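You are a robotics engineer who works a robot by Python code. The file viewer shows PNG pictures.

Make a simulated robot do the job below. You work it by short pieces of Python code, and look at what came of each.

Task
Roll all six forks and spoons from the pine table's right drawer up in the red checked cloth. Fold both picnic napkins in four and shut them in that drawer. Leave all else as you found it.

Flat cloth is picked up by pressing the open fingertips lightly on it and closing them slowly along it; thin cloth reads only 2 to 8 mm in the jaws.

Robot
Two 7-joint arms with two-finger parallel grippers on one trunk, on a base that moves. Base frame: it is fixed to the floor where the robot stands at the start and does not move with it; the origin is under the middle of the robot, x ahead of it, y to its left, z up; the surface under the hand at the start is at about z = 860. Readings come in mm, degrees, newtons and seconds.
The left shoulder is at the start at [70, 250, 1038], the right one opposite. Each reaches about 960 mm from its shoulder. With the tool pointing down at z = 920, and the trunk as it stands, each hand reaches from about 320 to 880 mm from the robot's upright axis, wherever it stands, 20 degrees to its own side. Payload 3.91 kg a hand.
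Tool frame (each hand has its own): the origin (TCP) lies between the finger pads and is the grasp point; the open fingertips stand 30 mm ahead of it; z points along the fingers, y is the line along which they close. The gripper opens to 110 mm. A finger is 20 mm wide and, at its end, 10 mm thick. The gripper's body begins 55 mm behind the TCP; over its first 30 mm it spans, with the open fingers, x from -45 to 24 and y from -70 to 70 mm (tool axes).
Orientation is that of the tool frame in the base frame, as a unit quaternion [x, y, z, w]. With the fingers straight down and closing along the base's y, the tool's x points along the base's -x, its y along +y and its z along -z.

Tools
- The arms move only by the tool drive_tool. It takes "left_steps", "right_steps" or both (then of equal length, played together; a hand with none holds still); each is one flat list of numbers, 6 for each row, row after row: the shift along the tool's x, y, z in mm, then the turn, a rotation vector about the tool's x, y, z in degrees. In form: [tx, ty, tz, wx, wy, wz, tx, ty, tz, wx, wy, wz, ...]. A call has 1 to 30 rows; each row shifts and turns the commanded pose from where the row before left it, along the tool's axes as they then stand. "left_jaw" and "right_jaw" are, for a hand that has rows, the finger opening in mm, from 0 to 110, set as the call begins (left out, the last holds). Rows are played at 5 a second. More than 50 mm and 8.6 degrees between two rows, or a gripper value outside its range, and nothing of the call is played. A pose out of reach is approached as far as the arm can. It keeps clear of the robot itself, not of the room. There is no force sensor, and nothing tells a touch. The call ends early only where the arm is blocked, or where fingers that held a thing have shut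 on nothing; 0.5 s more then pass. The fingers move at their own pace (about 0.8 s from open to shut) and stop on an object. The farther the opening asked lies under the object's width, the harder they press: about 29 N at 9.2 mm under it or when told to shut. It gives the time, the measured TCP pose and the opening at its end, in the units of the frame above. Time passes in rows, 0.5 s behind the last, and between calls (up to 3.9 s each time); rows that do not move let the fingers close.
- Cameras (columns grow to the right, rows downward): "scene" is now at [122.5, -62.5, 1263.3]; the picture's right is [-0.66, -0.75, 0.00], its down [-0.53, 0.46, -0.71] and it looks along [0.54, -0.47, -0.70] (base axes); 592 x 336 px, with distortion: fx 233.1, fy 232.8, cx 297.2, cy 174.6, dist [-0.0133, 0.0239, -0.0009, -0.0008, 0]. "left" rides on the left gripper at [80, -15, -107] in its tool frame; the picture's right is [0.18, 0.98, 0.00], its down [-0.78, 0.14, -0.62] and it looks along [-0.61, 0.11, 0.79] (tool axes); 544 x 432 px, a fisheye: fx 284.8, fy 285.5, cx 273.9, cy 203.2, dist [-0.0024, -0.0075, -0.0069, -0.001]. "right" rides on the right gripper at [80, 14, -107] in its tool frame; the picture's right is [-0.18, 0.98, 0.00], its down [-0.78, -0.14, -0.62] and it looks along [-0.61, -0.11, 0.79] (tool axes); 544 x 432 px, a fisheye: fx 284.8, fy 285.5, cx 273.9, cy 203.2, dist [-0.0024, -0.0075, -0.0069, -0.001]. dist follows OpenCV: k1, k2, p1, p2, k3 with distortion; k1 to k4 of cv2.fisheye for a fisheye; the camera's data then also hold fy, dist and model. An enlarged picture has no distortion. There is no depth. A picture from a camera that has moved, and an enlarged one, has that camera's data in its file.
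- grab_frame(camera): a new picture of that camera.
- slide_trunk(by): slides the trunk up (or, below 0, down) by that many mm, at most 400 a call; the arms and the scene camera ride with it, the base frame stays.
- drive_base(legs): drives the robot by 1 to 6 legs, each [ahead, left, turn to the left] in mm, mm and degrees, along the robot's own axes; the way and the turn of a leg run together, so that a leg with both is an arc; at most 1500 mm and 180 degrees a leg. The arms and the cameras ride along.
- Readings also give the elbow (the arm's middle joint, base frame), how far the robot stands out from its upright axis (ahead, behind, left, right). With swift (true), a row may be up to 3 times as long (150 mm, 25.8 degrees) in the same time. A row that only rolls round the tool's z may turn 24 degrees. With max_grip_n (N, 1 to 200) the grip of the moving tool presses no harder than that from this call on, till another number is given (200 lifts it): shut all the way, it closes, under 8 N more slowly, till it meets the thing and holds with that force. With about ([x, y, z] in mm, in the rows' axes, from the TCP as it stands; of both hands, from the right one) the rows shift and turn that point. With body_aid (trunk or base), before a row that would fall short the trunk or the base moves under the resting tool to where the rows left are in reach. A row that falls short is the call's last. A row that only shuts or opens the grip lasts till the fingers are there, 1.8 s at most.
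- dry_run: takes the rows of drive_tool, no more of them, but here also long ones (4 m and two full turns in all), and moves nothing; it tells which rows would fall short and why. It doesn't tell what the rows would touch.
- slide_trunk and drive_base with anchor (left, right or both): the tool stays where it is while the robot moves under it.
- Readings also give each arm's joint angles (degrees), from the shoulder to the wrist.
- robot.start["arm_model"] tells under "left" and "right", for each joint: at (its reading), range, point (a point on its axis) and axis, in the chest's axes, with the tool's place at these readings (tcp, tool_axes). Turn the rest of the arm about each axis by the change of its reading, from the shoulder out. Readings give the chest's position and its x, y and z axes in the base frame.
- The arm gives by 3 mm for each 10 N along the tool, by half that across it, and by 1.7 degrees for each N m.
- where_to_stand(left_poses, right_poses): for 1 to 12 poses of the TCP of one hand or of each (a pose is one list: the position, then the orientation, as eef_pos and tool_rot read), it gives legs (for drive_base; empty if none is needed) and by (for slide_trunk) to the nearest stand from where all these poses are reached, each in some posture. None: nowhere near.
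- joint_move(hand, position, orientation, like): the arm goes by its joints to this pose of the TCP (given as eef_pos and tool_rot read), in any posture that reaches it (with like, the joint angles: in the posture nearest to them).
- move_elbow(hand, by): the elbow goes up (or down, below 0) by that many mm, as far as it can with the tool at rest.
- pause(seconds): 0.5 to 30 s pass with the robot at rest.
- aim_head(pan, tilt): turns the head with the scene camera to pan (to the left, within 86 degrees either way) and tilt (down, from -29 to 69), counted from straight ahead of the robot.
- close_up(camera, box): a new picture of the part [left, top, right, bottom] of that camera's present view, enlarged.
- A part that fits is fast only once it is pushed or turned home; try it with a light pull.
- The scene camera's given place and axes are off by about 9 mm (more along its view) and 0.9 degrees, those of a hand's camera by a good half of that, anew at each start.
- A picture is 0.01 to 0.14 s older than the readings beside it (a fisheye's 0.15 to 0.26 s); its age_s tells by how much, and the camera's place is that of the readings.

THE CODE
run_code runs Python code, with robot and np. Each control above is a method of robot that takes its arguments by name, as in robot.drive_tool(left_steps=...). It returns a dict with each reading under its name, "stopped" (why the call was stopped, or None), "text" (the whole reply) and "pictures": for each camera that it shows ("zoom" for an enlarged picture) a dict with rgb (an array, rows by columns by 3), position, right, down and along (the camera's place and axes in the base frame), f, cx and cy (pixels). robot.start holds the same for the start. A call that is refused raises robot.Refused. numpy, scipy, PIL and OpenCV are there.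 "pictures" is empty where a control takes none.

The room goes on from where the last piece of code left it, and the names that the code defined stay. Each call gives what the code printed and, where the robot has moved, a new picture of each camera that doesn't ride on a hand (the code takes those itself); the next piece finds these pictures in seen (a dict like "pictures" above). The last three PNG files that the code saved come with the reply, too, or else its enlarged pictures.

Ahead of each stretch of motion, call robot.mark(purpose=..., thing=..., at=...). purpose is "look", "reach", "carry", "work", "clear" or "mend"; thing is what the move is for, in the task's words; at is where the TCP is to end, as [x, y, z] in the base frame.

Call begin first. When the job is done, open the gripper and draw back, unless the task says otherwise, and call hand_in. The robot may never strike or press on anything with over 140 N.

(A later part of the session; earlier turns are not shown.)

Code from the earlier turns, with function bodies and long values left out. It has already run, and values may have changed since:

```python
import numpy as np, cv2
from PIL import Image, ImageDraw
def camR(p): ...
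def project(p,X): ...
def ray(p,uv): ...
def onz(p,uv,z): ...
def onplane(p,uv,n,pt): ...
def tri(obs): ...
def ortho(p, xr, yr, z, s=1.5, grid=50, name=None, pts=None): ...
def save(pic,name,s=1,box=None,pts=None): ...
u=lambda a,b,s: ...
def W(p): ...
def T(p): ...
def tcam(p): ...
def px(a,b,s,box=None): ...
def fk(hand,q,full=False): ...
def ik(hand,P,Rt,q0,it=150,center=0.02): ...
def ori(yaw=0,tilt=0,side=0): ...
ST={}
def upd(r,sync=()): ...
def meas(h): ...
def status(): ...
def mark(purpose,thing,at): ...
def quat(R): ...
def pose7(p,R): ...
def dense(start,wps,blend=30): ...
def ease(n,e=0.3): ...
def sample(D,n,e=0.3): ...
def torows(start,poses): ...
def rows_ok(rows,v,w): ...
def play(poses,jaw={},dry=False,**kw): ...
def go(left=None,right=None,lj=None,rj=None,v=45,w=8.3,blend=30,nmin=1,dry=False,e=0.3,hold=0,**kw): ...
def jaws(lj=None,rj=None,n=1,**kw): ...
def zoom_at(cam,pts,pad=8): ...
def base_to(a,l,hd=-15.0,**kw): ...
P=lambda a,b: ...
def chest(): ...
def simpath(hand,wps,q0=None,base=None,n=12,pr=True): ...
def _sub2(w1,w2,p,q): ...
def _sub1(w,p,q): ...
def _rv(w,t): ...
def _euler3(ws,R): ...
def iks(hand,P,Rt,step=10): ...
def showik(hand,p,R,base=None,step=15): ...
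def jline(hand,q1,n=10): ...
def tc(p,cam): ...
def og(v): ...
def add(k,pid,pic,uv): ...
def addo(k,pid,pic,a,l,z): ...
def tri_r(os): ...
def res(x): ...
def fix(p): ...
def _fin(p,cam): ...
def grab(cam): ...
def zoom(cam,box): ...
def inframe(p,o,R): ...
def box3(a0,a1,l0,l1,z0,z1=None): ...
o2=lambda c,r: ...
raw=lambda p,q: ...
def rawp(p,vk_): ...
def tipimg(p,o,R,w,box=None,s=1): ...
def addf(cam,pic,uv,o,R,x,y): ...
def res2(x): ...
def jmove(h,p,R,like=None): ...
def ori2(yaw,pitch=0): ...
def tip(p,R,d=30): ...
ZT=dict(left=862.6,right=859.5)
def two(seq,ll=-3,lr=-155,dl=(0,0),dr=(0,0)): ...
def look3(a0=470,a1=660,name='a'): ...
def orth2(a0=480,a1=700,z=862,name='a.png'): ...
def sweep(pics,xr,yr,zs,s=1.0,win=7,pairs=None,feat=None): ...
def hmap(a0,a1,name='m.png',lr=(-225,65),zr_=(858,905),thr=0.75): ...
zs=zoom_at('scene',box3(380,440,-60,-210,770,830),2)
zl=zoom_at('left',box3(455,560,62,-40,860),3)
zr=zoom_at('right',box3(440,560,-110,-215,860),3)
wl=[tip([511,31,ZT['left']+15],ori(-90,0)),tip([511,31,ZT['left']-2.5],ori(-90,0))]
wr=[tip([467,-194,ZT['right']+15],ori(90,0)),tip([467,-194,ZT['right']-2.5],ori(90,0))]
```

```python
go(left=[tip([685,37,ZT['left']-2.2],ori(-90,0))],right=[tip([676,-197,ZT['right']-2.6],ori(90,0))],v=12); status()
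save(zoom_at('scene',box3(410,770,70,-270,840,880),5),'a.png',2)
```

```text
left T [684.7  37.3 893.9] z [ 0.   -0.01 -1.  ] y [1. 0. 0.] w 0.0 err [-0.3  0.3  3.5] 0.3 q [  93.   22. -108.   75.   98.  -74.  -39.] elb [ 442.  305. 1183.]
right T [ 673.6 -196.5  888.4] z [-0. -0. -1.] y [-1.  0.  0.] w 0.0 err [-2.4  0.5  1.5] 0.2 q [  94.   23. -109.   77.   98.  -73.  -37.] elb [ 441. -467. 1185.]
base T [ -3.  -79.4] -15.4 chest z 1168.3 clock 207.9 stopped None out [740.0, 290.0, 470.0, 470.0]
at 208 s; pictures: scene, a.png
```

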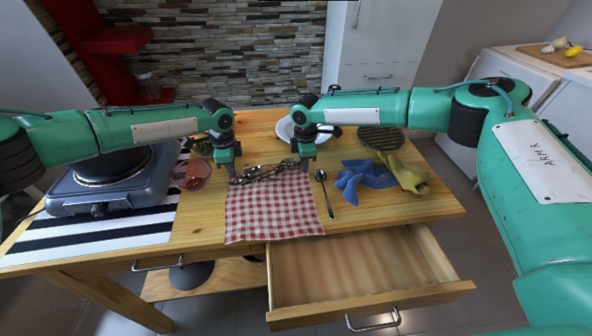

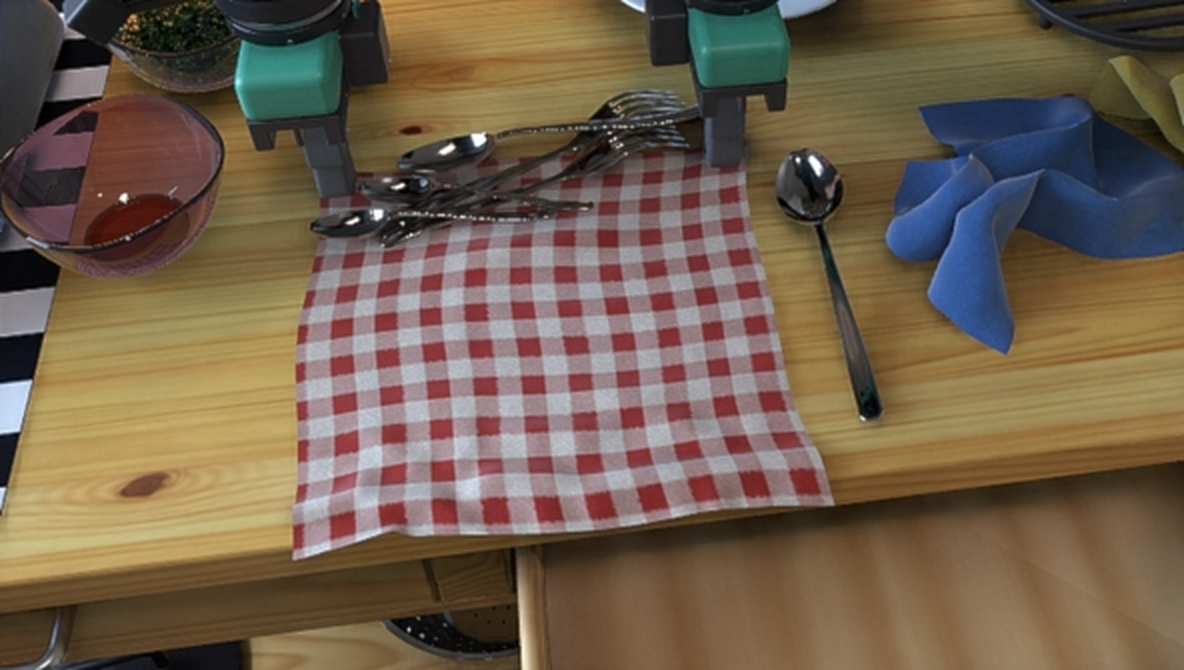

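```python
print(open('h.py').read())
status()
```

```text
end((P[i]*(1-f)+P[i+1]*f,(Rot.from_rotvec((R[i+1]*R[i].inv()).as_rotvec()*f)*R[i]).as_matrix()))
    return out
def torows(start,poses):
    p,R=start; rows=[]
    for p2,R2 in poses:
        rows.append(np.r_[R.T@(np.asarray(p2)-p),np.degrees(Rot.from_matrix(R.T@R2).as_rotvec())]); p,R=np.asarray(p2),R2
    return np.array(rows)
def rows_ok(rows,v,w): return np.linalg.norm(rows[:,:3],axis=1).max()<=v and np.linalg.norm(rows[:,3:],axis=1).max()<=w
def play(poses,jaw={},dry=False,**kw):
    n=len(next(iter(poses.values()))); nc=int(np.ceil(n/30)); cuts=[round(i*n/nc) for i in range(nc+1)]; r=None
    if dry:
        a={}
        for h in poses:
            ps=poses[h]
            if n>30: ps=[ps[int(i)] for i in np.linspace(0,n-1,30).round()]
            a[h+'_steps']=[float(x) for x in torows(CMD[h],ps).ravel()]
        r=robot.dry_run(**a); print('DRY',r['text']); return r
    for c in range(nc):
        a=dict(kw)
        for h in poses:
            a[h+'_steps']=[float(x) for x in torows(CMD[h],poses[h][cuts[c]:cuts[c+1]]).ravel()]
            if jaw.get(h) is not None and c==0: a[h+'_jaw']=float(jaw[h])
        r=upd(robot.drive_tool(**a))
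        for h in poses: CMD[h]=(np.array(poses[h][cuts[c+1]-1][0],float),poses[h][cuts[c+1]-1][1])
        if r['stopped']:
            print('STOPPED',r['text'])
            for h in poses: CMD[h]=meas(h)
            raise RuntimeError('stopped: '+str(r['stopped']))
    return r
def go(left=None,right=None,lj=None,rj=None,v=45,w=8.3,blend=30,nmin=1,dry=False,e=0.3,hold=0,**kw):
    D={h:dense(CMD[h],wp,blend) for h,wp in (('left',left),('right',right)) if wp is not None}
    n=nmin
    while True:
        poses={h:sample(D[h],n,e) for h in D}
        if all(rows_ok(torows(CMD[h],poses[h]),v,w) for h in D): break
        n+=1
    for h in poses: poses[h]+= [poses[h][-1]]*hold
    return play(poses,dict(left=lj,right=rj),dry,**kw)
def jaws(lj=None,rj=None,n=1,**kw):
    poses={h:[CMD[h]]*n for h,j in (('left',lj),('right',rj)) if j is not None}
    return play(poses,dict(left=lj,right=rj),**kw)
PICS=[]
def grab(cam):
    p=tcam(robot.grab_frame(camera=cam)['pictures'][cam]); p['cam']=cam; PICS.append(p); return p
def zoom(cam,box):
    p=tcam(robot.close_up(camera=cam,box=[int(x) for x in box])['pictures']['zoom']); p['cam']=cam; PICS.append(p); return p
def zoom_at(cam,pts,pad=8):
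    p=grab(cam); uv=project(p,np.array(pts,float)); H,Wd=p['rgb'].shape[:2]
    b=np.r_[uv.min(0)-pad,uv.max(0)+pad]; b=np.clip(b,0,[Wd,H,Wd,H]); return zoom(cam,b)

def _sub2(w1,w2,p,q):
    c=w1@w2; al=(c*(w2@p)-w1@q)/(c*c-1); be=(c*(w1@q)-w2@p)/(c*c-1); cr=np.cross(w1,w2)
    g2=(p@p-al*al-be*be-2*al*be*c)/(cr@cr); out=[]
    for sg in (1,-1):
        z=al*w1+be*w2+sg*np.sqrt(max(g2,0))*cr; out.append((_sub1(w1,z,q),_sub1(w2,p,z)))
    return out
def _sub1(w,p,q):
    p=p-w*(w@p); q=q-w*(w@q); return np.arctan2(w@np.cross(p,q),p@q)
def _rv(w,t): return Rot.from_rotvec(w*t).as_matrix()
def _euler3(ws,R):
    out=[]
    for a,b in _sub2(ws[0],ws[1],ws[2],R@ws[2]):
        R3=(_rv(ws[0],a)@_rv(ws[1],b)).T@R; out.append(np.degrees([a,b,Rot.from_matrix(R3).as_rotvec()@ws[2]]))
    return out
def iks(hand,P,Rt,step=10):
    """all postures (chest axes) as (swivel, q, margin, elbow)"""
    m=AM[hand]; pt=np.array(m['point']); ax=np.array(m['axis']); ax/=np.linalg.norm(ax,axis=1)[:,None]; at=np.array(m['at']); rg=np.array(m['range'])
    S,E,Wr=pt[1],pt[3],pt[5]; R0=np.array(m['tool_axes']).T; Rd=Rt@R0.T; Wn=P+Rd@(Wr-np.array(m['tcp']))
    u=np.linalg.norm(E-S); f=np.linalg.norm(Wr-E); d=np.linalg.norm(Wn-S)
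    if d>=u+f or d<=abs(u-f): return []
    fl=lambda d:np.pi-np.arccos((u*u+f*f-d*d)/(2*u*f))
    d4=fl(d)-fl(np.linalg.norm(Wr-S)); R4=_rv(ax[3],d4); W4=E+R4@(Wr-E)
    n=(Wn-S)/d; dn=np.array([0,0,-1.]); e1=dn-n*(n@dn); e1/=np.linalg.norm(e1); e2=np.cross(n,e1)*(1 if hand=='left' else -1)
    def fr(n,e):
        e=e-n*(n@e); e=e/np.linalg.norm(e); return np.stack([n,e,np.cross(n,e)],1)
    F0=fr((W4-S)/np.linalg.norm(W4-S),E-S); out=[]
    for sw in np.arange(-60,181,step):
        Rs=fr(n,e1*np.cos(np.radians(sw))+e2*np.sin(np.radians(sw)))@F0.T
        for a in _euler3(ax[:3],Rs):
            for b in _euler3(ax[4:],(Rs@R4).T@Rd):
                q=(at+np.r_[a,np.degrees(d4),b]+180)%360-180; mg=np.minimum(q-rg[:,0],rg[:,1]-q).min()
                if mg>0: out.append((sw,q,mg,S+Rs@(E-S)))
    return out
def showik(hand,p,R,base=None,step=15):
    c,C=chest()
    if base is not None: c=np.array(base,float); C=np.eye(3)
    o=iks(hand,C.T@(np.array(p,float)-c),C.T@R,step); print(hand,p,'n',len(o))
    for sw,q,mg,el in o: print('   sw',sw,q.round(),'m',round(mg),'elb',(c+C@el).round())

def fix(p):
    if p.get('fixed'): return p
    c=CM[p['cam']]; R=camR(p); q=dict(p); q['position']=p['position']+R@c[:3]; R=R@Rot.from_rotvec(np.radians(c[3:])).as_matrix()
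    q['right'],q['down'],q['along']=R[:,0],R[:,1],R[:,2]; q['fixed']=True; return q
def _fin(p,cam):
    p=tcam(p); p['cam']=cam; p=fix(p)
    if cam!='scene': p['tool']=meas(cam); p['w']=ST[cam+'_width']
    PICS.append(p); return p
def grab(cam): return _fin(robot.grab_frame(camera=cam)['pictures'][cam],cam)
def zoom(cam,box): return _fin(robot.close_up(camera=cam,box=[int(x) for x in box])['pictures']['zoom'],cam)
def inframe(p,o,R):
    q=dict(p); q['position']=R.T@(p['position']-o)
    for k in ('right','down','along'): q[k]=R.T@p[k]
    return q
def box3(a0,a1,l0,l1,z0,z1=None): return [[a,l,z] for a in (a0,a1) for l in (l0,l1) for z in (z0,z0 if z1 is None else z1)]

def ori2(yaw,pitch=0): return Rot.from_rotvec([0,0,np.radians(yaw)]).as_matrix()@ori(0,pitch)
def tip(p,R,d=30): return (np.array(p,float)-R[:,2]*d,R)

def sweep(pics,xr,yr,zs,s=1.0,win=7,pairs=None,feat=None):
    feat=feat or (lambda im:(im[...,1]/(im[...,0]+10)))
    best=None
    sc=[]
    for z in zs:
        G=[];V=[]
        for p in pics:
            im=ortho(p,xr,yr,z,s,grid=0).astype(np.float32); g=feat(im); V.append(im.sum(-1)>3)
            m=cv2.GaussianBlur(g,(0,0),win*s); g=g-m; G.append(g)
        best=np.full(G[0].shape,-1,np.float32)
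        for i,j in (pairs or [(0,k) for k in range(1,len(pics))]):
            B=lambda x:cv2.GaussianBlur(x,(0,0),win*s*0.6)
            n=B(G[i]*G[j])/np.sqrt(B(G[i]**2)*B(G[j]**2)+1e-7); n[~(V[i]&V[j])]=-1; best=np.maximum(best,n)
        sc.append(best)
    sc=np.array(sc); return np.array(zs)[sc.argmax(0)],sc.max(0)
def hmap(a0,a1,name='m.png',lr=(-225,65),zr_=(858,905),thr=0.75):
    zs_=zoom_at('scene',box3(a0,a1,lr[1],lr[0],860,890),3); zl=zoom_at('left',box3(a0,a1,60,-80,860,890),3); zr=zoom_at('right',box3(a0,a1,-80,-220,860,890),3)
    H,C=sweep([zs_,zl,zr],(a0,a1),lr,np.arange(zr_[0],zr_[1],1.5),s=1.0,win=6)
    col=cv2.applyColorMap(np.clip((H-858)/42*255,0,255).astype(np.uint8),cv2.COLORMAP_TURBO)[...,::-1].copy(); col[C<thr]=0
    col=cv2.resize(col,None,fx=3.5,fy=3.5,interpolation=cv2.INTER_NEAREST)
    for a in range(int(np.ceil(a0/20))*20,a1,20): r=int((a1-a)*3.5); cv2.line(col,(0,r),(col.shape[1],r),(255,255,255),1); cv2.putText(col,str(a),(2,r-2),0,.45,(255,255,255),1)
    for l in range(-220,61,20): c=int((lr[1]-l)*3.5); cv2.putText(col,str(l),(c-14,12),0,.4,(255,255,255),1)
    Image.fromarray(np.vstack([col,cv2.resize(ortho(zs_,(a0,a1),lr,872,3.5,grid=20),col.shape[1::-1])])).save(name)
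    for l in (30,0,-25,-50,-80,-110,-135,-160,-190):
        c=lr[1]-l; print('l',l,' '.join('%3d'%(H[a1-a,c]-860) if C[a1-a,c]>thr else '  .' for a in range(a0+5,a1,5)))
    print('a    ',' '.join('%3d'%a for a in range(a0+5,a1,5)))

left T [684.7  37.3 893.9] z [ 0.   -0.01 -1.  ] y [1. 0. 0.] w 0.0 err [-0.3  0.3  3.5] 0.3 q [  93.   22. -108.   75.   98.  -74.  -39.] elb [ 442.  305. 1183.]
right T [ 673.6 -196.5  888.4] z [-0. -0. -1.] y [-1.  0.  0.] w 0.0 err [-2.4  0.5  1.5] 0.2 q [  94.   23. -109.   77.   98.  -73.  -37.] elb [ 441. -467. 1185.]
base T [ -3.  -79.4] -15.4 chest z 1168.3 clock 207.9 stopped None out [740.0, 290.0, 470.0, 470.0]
at 208 s; pictures: none, as the robot has not moved
```

```python
s=open('h.py').read(); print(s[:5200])
mark('clear','red checked cloth',[640,37,1000])
Rl=ori(-90,0,0); Rr=ori(90,0,0)
go(left=[tip([685,37,900],Rl),tip([650,50,985],Rl)],right=[tip([676,-197,897],Rr),tip([640,-190,985],Rr)],v=35,blend=15,max_grip_n=200)
status()
ps=zoom_at('scene',box3(420,790,70,-280,860,890),4); save(ps,'a.png',1)
Image.fromarray(ortho(ps,(410,790),(-290,80),865,2.6,grid=50)).save('b.png')
```

```text
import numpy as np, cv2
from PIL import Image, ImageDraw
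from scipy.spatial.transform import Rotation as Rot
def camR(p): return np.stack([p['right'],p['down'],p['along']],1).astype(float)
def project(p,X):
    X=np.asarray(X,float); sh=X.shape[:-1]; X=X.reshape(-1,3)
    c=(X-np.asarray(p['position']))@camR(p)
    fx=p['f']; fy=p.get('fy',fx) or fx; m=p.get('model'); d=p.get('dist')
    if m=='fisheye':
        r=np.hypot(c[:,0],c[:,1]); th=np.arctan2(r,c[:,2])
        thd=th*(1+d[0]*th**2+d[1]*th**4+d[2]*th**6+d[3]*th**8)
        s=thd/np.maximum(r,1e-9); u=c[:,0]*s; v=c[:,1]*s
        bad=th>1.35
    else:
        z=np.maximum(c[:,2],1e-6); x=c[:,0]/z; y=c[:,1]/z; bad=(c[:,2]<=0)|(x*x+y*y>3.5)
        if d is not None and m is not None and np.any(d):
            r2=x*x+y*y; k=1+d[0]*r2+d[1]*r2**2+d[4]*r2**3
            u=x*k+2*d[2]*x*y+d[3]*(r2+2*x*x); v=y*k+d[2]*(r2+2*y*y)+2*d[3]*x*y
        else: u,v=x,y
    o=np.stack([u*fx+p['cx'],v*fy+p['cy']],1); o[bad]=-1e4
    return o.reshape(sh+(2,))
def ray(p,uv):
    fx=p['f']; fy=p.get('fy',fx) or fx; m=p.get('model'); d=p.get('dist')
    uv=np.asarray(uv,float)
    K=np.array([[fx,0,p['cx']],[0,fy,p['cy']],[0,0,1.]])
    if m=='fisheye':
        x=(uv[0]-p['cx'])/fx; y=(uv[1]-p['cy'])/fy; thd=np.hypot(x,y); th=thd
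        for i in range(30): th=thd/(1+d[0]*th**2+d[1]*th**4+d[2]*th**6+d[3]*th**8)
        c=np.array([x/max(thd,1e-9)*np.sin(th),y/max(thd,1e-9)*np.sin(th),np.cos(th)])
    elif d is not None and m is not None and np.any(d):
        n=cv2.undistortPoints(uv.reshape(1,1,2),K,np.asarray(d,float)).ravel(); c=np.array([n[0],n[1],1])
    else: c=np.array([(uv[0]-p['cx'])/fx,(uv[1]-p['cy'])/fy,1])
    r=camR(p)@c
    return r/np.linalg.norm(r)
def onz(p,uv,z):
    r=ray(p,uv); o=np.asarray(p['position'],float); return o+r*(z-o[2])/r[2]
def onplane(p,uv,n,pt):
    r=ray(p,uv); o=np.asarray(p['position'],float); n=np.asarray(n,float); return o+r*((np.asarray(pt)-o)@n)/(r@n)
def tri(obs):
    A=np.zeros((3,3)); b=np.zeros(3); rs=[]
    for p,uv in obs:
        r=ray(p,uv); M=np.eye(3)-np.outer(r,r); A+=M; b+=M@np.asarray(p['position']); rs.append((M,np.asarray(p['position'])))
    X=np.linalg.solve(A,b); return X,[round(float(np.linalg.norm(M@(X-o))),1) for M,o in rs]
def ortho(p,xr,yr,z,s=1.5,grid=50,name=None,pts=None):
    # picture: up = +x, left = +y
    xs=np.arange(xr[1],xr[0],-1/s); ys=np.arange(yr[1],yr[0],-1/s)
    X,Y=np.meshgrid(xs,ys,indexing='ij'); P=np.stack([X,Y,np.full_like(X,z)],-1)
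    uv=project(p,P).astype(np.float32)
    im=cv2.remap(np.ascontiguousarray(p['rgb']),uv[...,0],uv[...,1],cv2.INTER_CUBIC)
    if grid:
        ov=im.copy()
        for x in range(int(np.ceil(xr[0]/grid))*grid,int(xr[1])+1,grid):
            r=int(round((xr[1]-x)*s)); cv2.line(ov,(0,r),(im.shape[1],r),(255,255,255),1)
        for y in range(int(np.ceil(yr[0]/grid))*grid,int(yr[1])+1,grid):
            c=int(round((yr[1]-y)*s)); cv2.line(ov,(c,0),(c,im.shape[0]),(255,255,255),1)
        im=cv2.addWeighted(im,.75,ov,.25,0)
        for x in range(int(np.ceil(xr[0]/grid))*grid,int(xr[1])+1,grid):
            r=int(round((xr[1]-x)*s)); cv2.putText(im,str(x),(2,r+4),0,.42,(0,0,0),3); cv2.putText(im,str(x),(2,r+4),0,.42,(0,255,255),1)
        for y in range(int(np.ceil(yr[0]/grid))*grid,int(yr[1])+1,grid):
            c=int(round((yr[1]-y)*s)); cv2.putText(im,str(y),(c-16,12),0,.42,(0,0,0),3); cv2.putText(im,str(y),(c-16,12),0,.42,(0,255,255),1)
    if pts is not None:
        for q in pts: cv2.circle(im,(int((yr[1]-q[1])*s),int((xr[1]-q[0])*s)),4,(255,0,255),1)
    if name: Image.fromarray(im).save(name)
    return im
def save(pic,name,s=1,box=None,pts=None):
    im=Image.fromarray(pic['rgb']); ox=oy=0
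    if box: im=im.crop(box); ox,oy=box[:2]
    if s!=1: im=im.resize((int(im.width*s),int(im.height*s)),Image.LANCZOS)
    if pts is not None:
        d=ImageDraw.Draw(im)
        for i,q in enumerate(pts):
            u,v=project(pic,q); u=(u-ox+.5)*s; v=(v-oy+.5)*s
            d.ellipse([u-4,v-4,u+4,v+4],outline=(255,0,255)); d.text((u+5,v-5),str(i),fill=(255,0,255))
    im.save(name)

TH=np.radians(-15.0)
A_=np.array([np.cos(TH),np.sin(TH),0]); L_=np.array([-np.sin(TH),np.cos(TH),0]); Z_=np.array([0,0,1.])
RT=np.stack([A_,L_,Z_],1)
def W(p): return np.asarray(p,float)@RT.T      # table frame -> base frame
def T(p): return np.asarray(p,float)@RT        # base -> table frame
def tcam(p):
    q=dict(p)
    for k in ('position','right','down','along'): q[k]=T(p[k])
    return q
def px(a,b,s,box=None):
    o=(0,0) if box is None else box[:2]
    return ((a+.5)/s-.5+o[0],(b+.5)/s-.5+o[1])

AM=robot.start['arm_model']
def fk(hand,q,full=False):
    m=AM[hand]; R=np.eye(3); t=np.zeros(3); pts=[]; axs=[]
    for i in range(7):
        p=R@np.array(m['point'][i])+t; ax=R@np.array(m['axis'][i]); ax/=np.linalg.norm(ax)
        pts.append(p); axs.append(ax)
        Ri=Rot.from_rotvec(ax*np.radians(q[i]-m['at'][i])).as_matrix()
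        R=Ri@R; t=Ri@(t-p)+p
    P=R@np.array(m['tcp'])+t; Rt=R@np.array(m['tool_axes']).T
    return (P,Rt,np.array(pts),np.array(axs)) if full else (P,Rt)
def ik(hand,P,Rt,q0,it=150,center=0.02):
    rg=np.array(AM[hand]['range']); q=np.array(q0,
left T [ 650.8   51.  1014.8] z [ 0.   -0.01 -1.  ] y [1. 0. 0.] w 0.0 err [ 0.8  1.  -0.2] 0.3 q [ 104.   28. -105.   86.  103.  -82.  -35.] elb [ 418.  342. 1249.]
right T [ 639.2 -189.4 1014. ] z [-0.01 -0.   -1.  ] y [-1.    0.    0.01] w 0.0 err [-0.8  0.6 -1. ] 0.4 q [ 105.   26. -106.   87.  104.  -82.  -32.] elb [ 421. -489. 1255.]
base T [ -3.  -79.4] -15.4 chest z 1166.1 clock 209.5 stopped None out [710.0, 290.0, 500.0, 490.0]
at 210 s; pictures: scene, a.png, b.png
```

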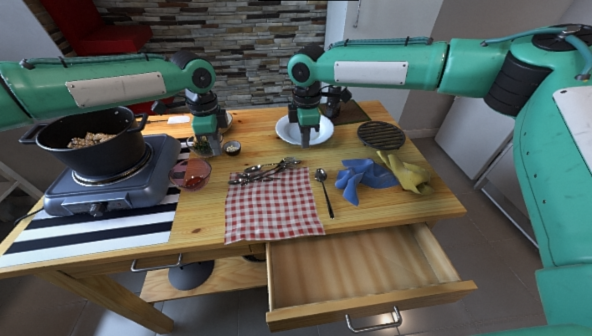

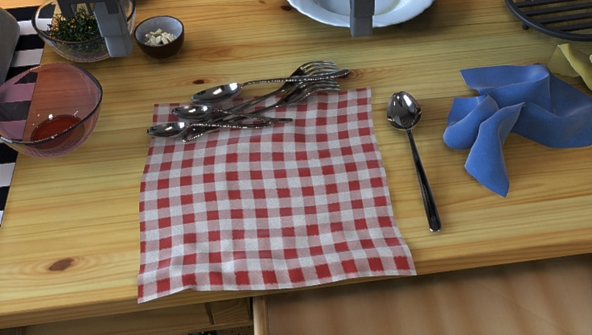

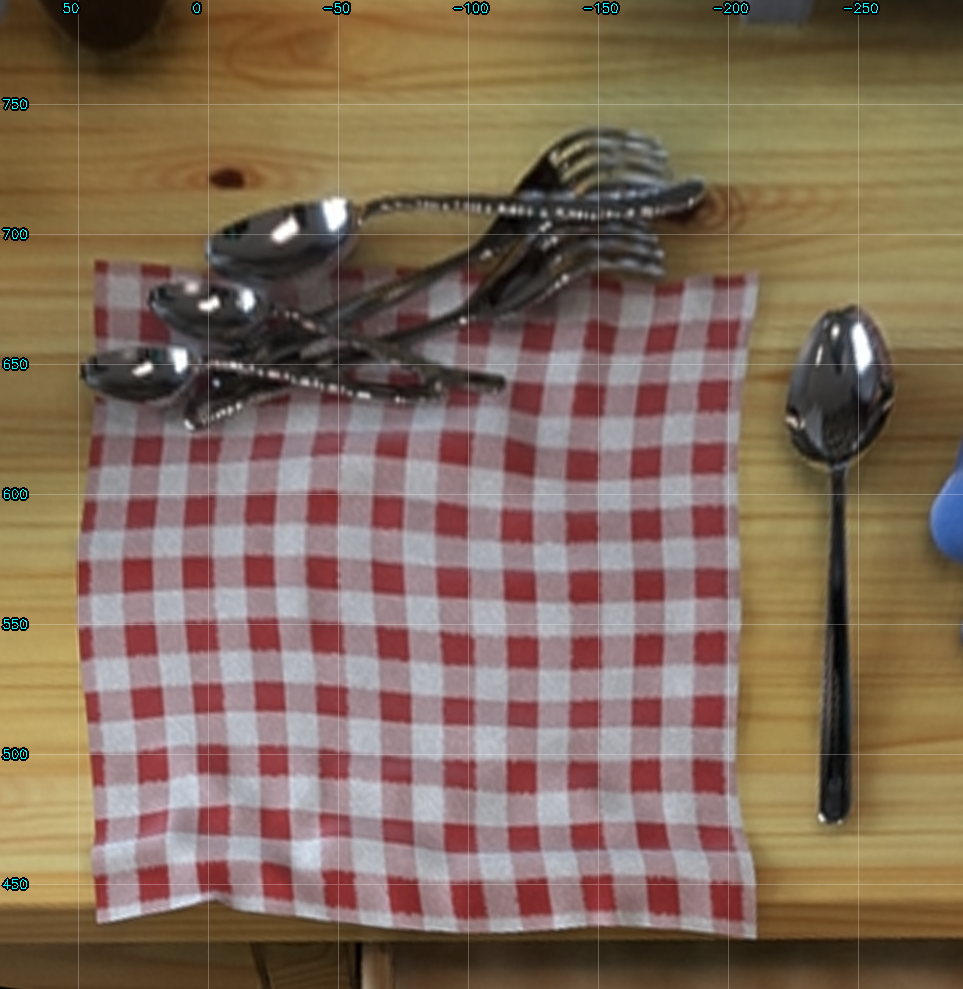

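```python
zs1=zoom_at('scene',box3(610,760,60,-200,860,885),3); save(zs1,'a.png',2)
zl1=zoom_at('left',box3(610,760,60,-200,860,885),3); save(zl1,'b.png',2)
zr1=zoom_at('right',box3(610,760,60,-200,860,885),3); save(zr1,'c.png',2)
print(zs1['rgb'].shape,zl1['rgb'].shape,zr1['rgb'].shape, zl1['position'],zr1['position'],zs1['position'])
```

```text
(335, 592, 3) (544, 544, 3) (544, 544, 3) [ 629.45400134  136.78266067 1125.56258625] [ 624.39129677 -266.11662409 1112.9639599 ] [ 133.74544526  -94.45187936 1395.99451236]
at 210 s; pictures: a.png, b.png, c.png
```

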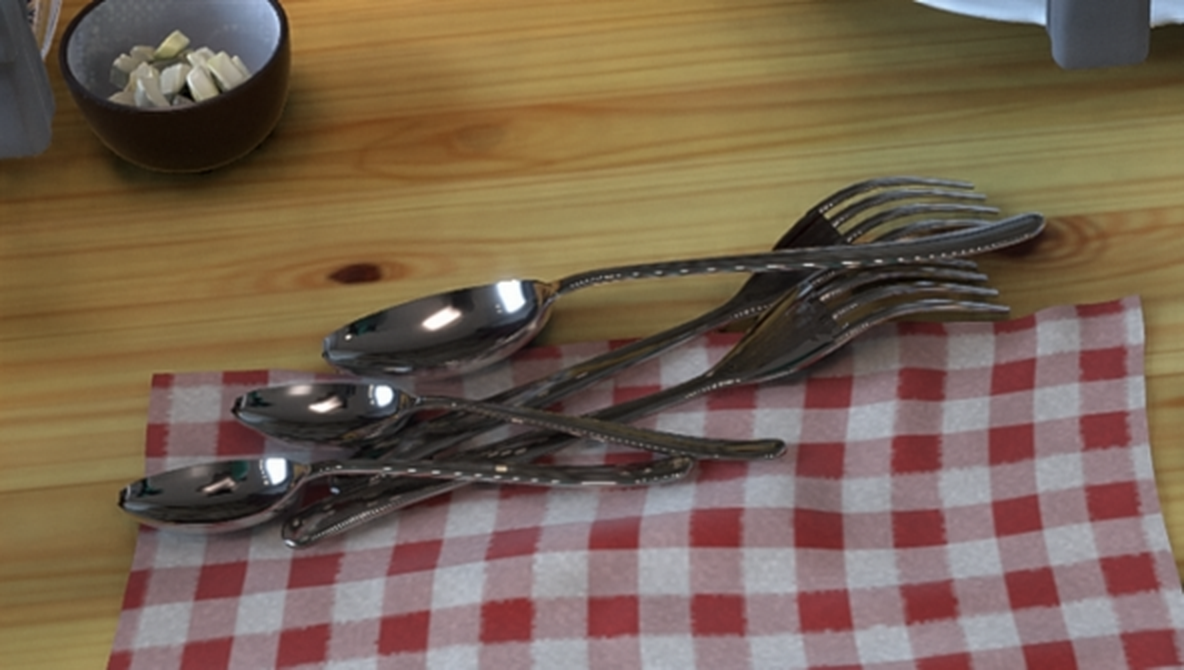

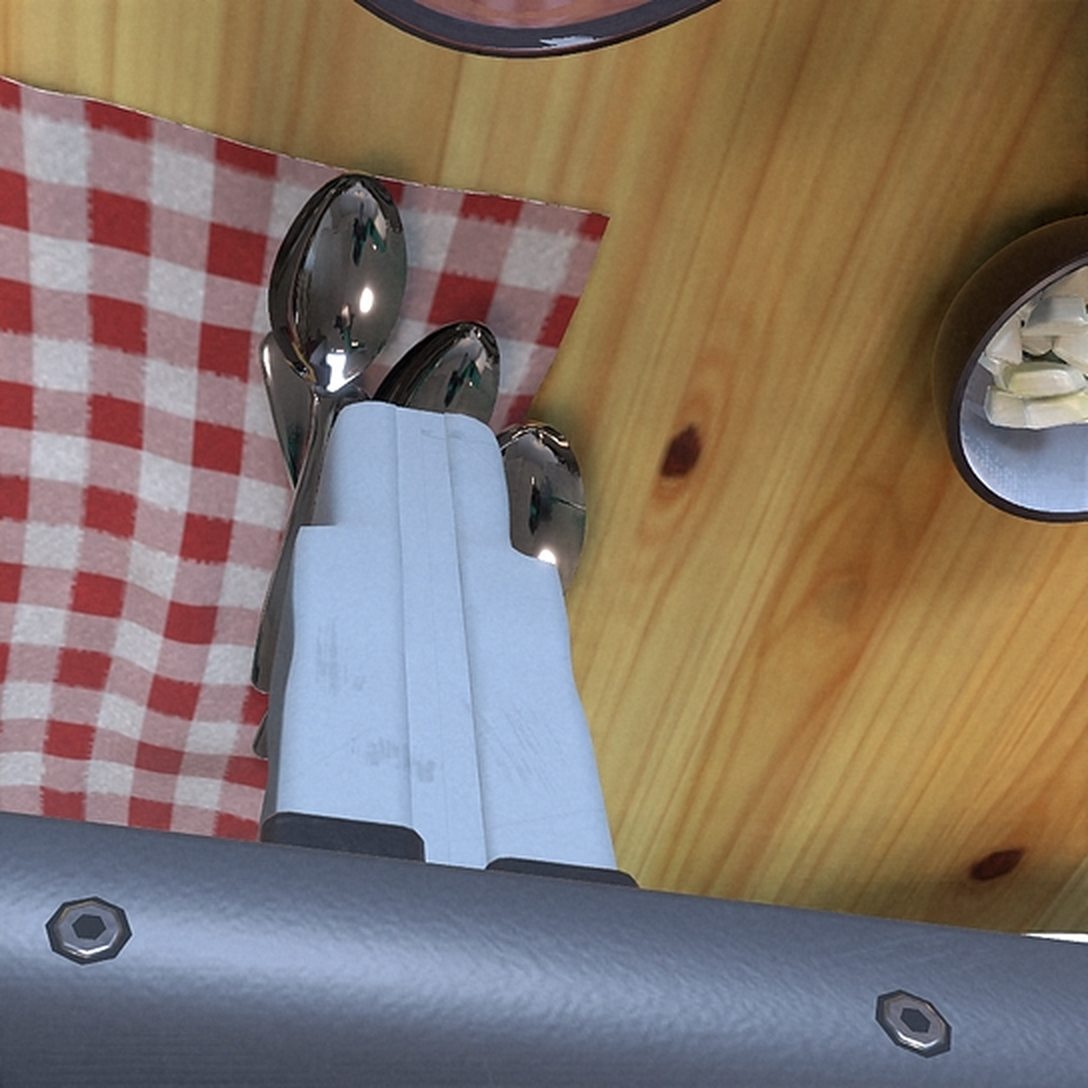

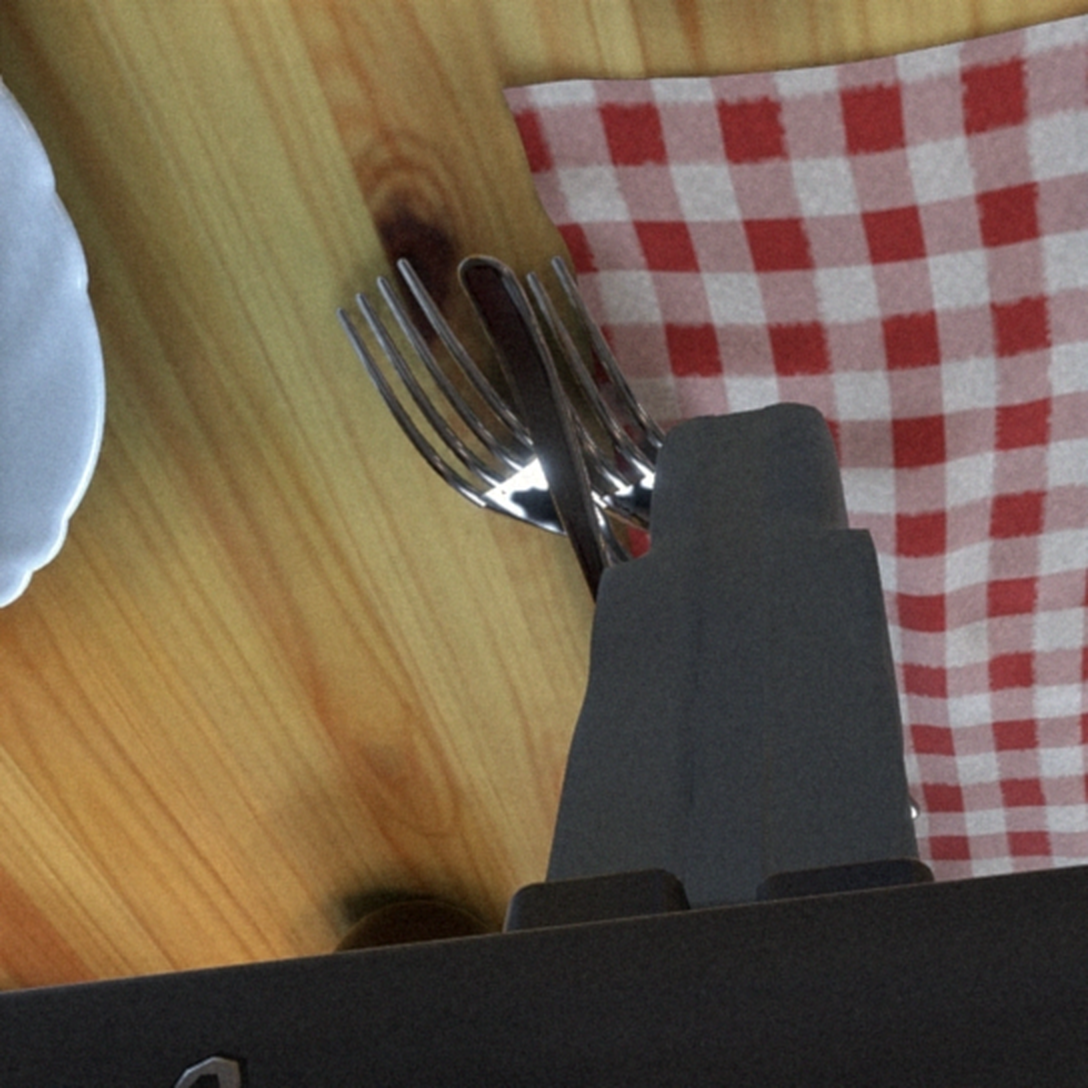

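```python
def t2(n,*obs):
    X,e=tri([(p,px(u,v,2)) for p,(u,v) in obs]); print(n,X.round(1),e); return X
t2('F2 tip far',(zs1,(971,186)),(zr1,(341,313)))
t2('F2 tip2',(zs1,(985,196)),(zr1,(360,297)))
t2('F2 root',(zs1,(826,210)),(zr1,(486,497)))
t2('LA end',(zs1,(1044,222)),(zr1,(480,258)))
t2('F1 tip near',(zs1,(1008,310)),(zr1,(557,261)))
t2('cloth corner R',(zs1,(1138,296)),(zr1,(503,88)))
t2('cloth corner L',(zs1,(153,374)),(zl1,(610,214)))
t2('S1 tip',(zs1,(119,500)),(zl1,(354,174)))
t2('S1 neck',(zs1,(310,470)),(zl1,(327,400)))
t2('S1 end',(zs1,(694,467)),(zl1,(264,692)))
t2('S2 tip',(zs1,(231,408)),(zl1,(474,321)))
t2('S2 end',(zs1,(787,449)),(zl1,(260,757)))
t2('LA tip',(zs1,(321,350)),(zl1,(532,421)))
t2('F1 end',(zs1,(287,540)),(zl1,(272,335)))
zb=zoom_at('scene',box3(465,670,-215,-270,860,880),3); save(zb,'a.png',2)
zc=zoom_at('scene',box3(620,730,55,-70,860,880),2); save(zc,'b.png',2)
pr=grab('right'); save(pr,'c.png',2)
```

```text
F2 tip far [ 731.8 -174.3  866. ] [1.2, 1.2]
F2 tip2 [ 726.  -177.3  867.1] [1.2, 1.2]
F2 root [ 710.8 -133.   880.5] [1.3, 1.3]
LA end [ 692.5 -187.9  886.6] [0.8, 0.8]
F1 tip near [ 683.4 -177.2  865.3] [0.7, 0.7]
cloth corner R [ 683.8 -211.8  865.7] [0.7, 0.7]
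cloth corner L [697.1  44.9 858.5] [0.2, 0.2]
S1 tip [643.3  47.6 868.8] [0.4, 0.4]
S1 neck [6.452e+02 8.000e-01 8.718e+02] [1.3, 1.3]
S1 end [643.1 -92.2 861.9] [1.2, 1.2]
S2 tip [672.9  21.9 868. ] [0.9, 0.9]
S2 end [ 645.3 -115.6  862.5] [0.9, 0.9]
LA tip [6.912e+02 3.000e-01 8.674e+02] [0.5, 0.5]
F1 end [632.1   8.  861.1] [0.8, 0.8]
at 210 s; pictures: a.png, b.png, c.png
```

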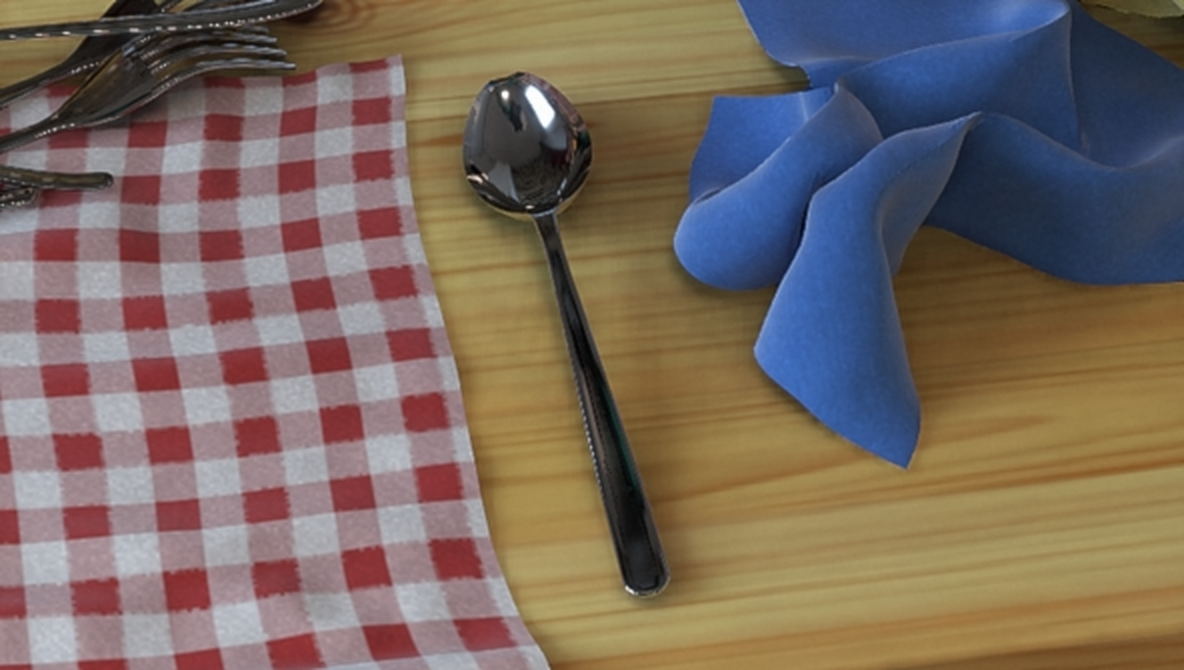

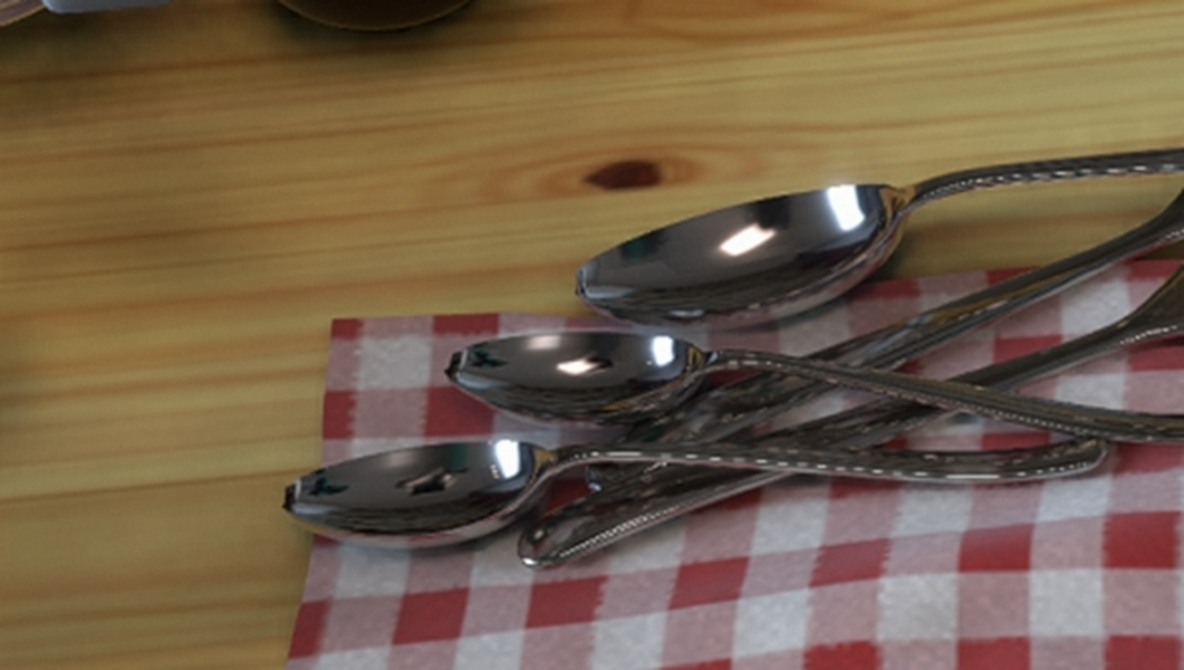

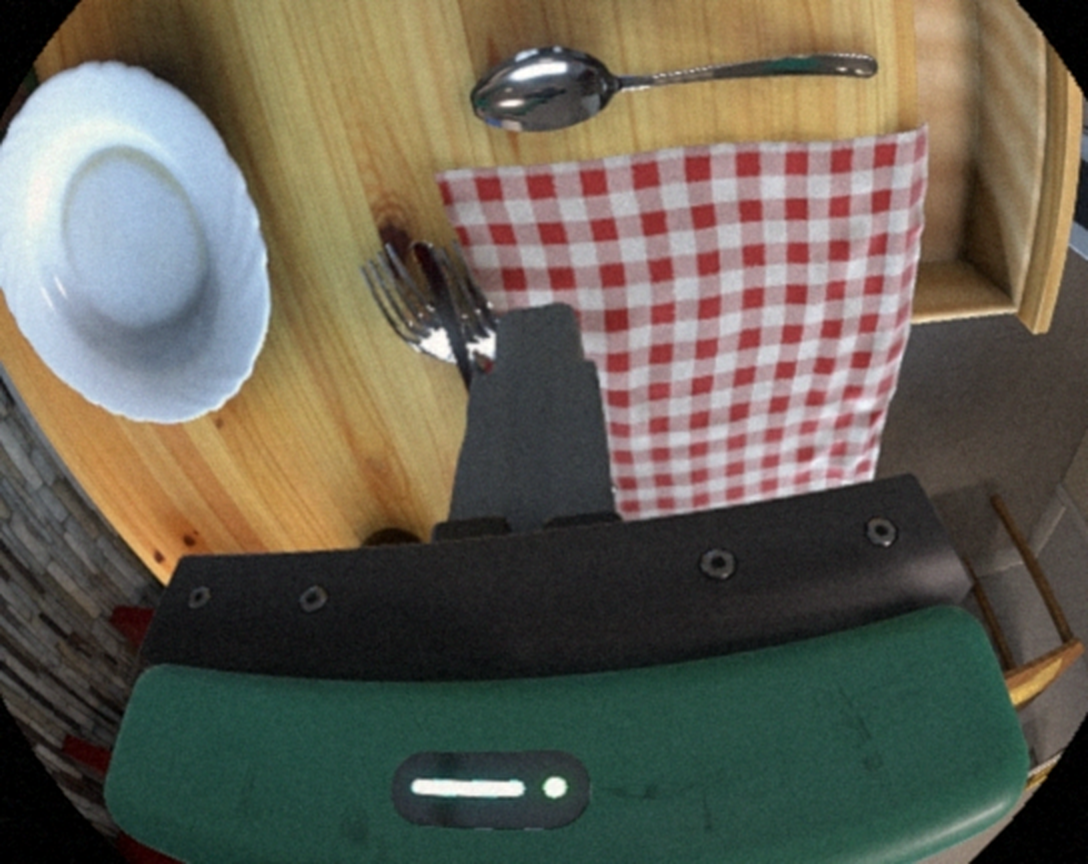

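```python
mark('reach','large spoon',[566,-242,891])
go(right=[tip([566,-242,905],ori(0))],left=[tip([640,100,990],ori(-90))],rj=26,lj=38)
status()
pr=grab('right')
zr=zoom_at('right',box3(520,680,-205,-280,860,875),6); save(zr,'a.png',1.5,pts=[[566,-242,866],[666,-242,868]])
Image.fromarray(ortho(pr,(500,700),(-320,-170),867,4,grid=20)).save('b.png')
```

```text
left T [ 641.   100.9 1019.7] z [ 0.  0. -1.] y [1. 0. 0.] w 38.1 err [ 1.   0.9 -0.3] 0.1 q [ 105.   35. -105.   89.  102.  -84.  -37.] elb [ 396.  381. 1249.]
right T [ 564.4 -242.2  934.3] z [-0.01 -0.   -1.  ] y [ 0.  1. -0.] w 25.9 err [-1.6 -0.2 -0.7] 0.4 q [ 106.   35. -116.  104.   98.  -71.   64.] elb [ 391. -547. 1248.]
base T [ -3.  -79.4] -15.4 chest z 1166.8 clock 212.7 stopped None out [700.0, 290.0, 540.0, 550.0]
at 213 s; pictures: scene, a.png, b.png
```

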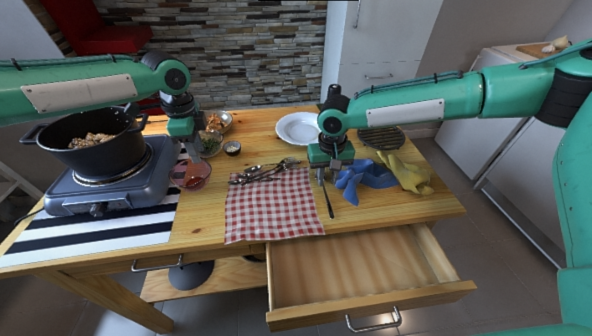

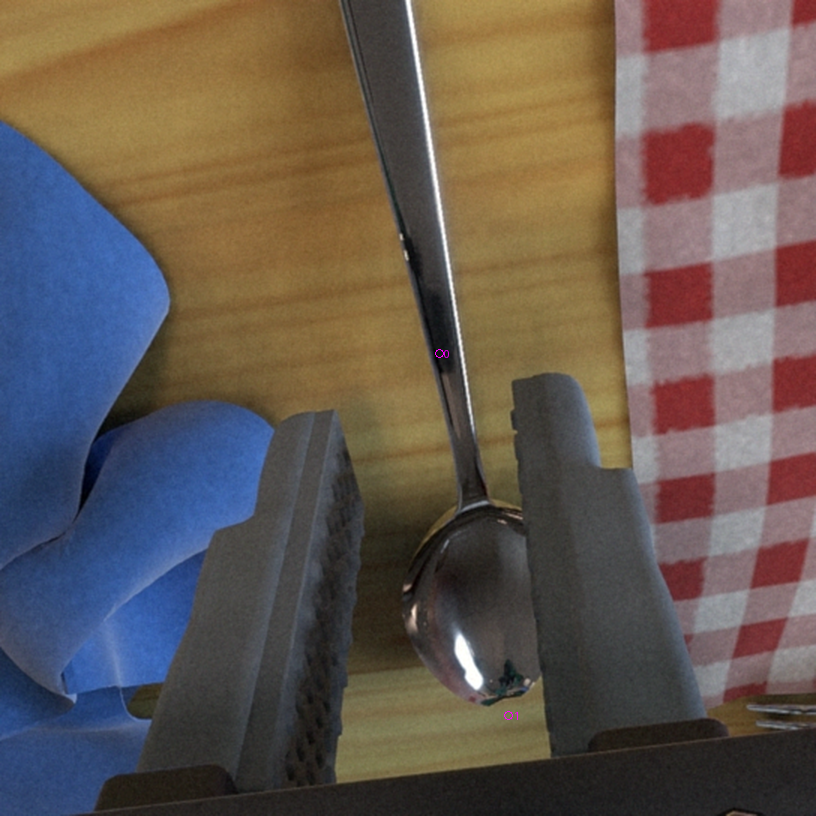

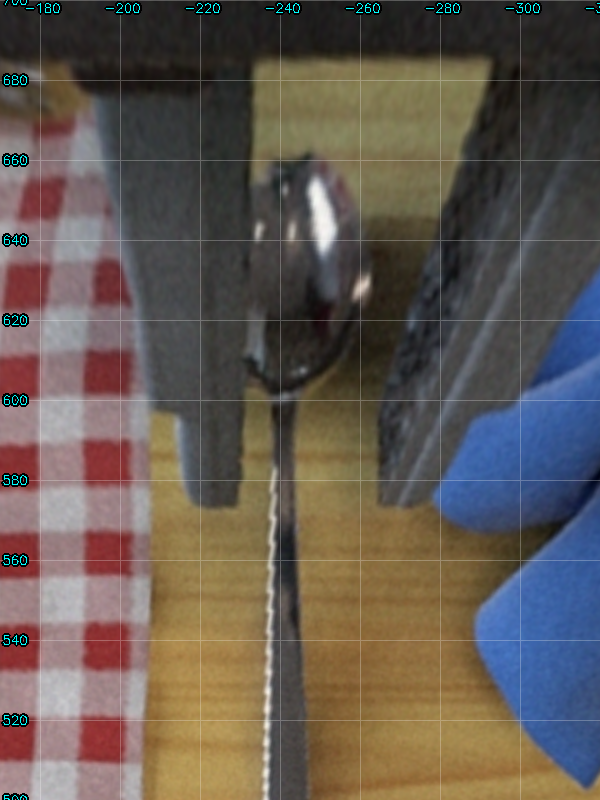

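```python
go(right=[tip([567,-241,860.5],ori(0))],v=25)
jaws(rj=0,max_grip_n=30)
print('w',ST['right_width'],meas('right')[0])
assert ST['right_width']>2.5
mark('carry','large spoon',[565,-80,893])
go(right=[tip([567,-241,905],ori(0)),tip([566,-80,905],ori(90)),tip([566,-80,863],ori(90))],blend=25,v=35)
status()
ps=zoom_at('scene',box3(520,610,40,-200,860,885),4); save(ps,'a.png',1.5)
pr=grab('right'); save(pr,'b.png',1.5)
```

```text
w 6.2 [ 565.52980734 -240.93994482  890.4       ]
left T [ 641.   101.4 1019.9] z [ 0.  0. -1.] y [1. 0. 0.] w 38.1 err [ 1.   1.4 -0.1] 0.1 q [ 105.   35. -105.   89.  102.  -84.  -37.] elb [ 396.  381. 1249.]
right T [564.2 -79.5 892.1] z [ 0. -0. -1.] y [-1.  0. -0.] w 6.2 err [-1.8  0.5 -0.9] 0.3 q [  97.   15. -111.   93.   96.  -71.  -14.] elb [ 454. -415. 1205.]
base T [ -3.  -79.4] -15.4 chest z 1165.1 clock 217.8 stopped None out [700.0, 290.0, 540.0, 410.0]
at 218 s; pictures: scene, a.png, b.png
```

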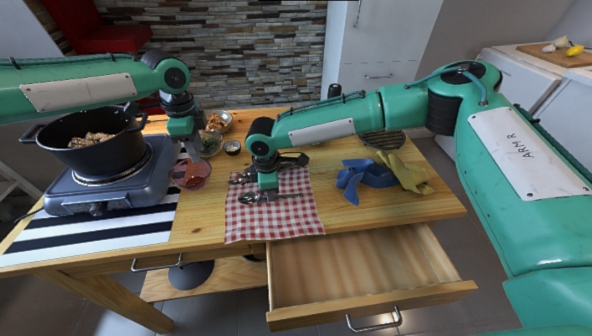

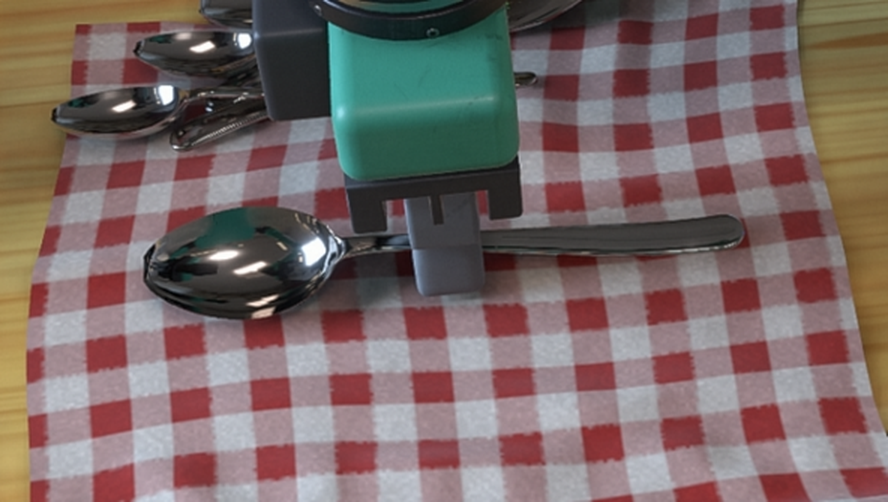

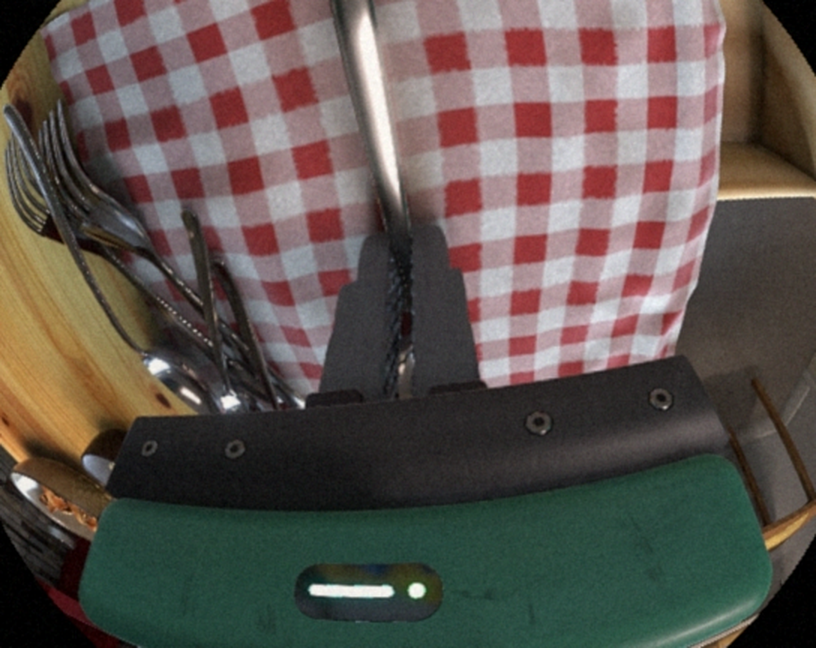

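```python
pr0=pr; zr0=zoom_at('right',box3(625,740,20,-195,860,890),4)
jaws(rj=26)
mark('reach','large spoon',[693,-80,902])
go(right=[tip([566,-80,915],ori(90)),tip([693,-76,918],ori(90,0,-8))],blend=25,v=35)
status()
zr2=zoom_at('right',box3(625,740,20,-195,860,890),4); save(zr2,'a.png',2,pts=[[693,-80,880]])
save(zr0,'b.png',2,pts=[[693,-80,880]])
zl2=zoom_at('left',box3(625,740,50,-120,860,890),4); save(zl2,'c.png',2,pts=[[693,-80,880]])
```

```text
left T [ 640.8  101.7 1019.8] z [ 0.  0. -1.] y [1. 0. 0.] w 38.1 err [ 0.8  1.7 -0.2] 0.1 q [ 105.   35. -105.   90.  102.  -84.  -37.] elb [ 396.  380. 1250.]
right T [691.4 -70.9 947.2] z [-0.   -0.14 -0.99] y [-1.  0.  0.] w 26.2 err [-1.6  1.  -0.5] 0.3 q [  98.    3. -110.   61.  102.  -84.  -34.] elb [ 462. -331. 1214.]
base T [ -3.  -79.4] -15.4 chest z 1167.1 clock 220.4 stopped None out [760.0, 290.0, 540.0, 330.0]
at 220 s; pictures: scene, a.png, b.png, c.png
```

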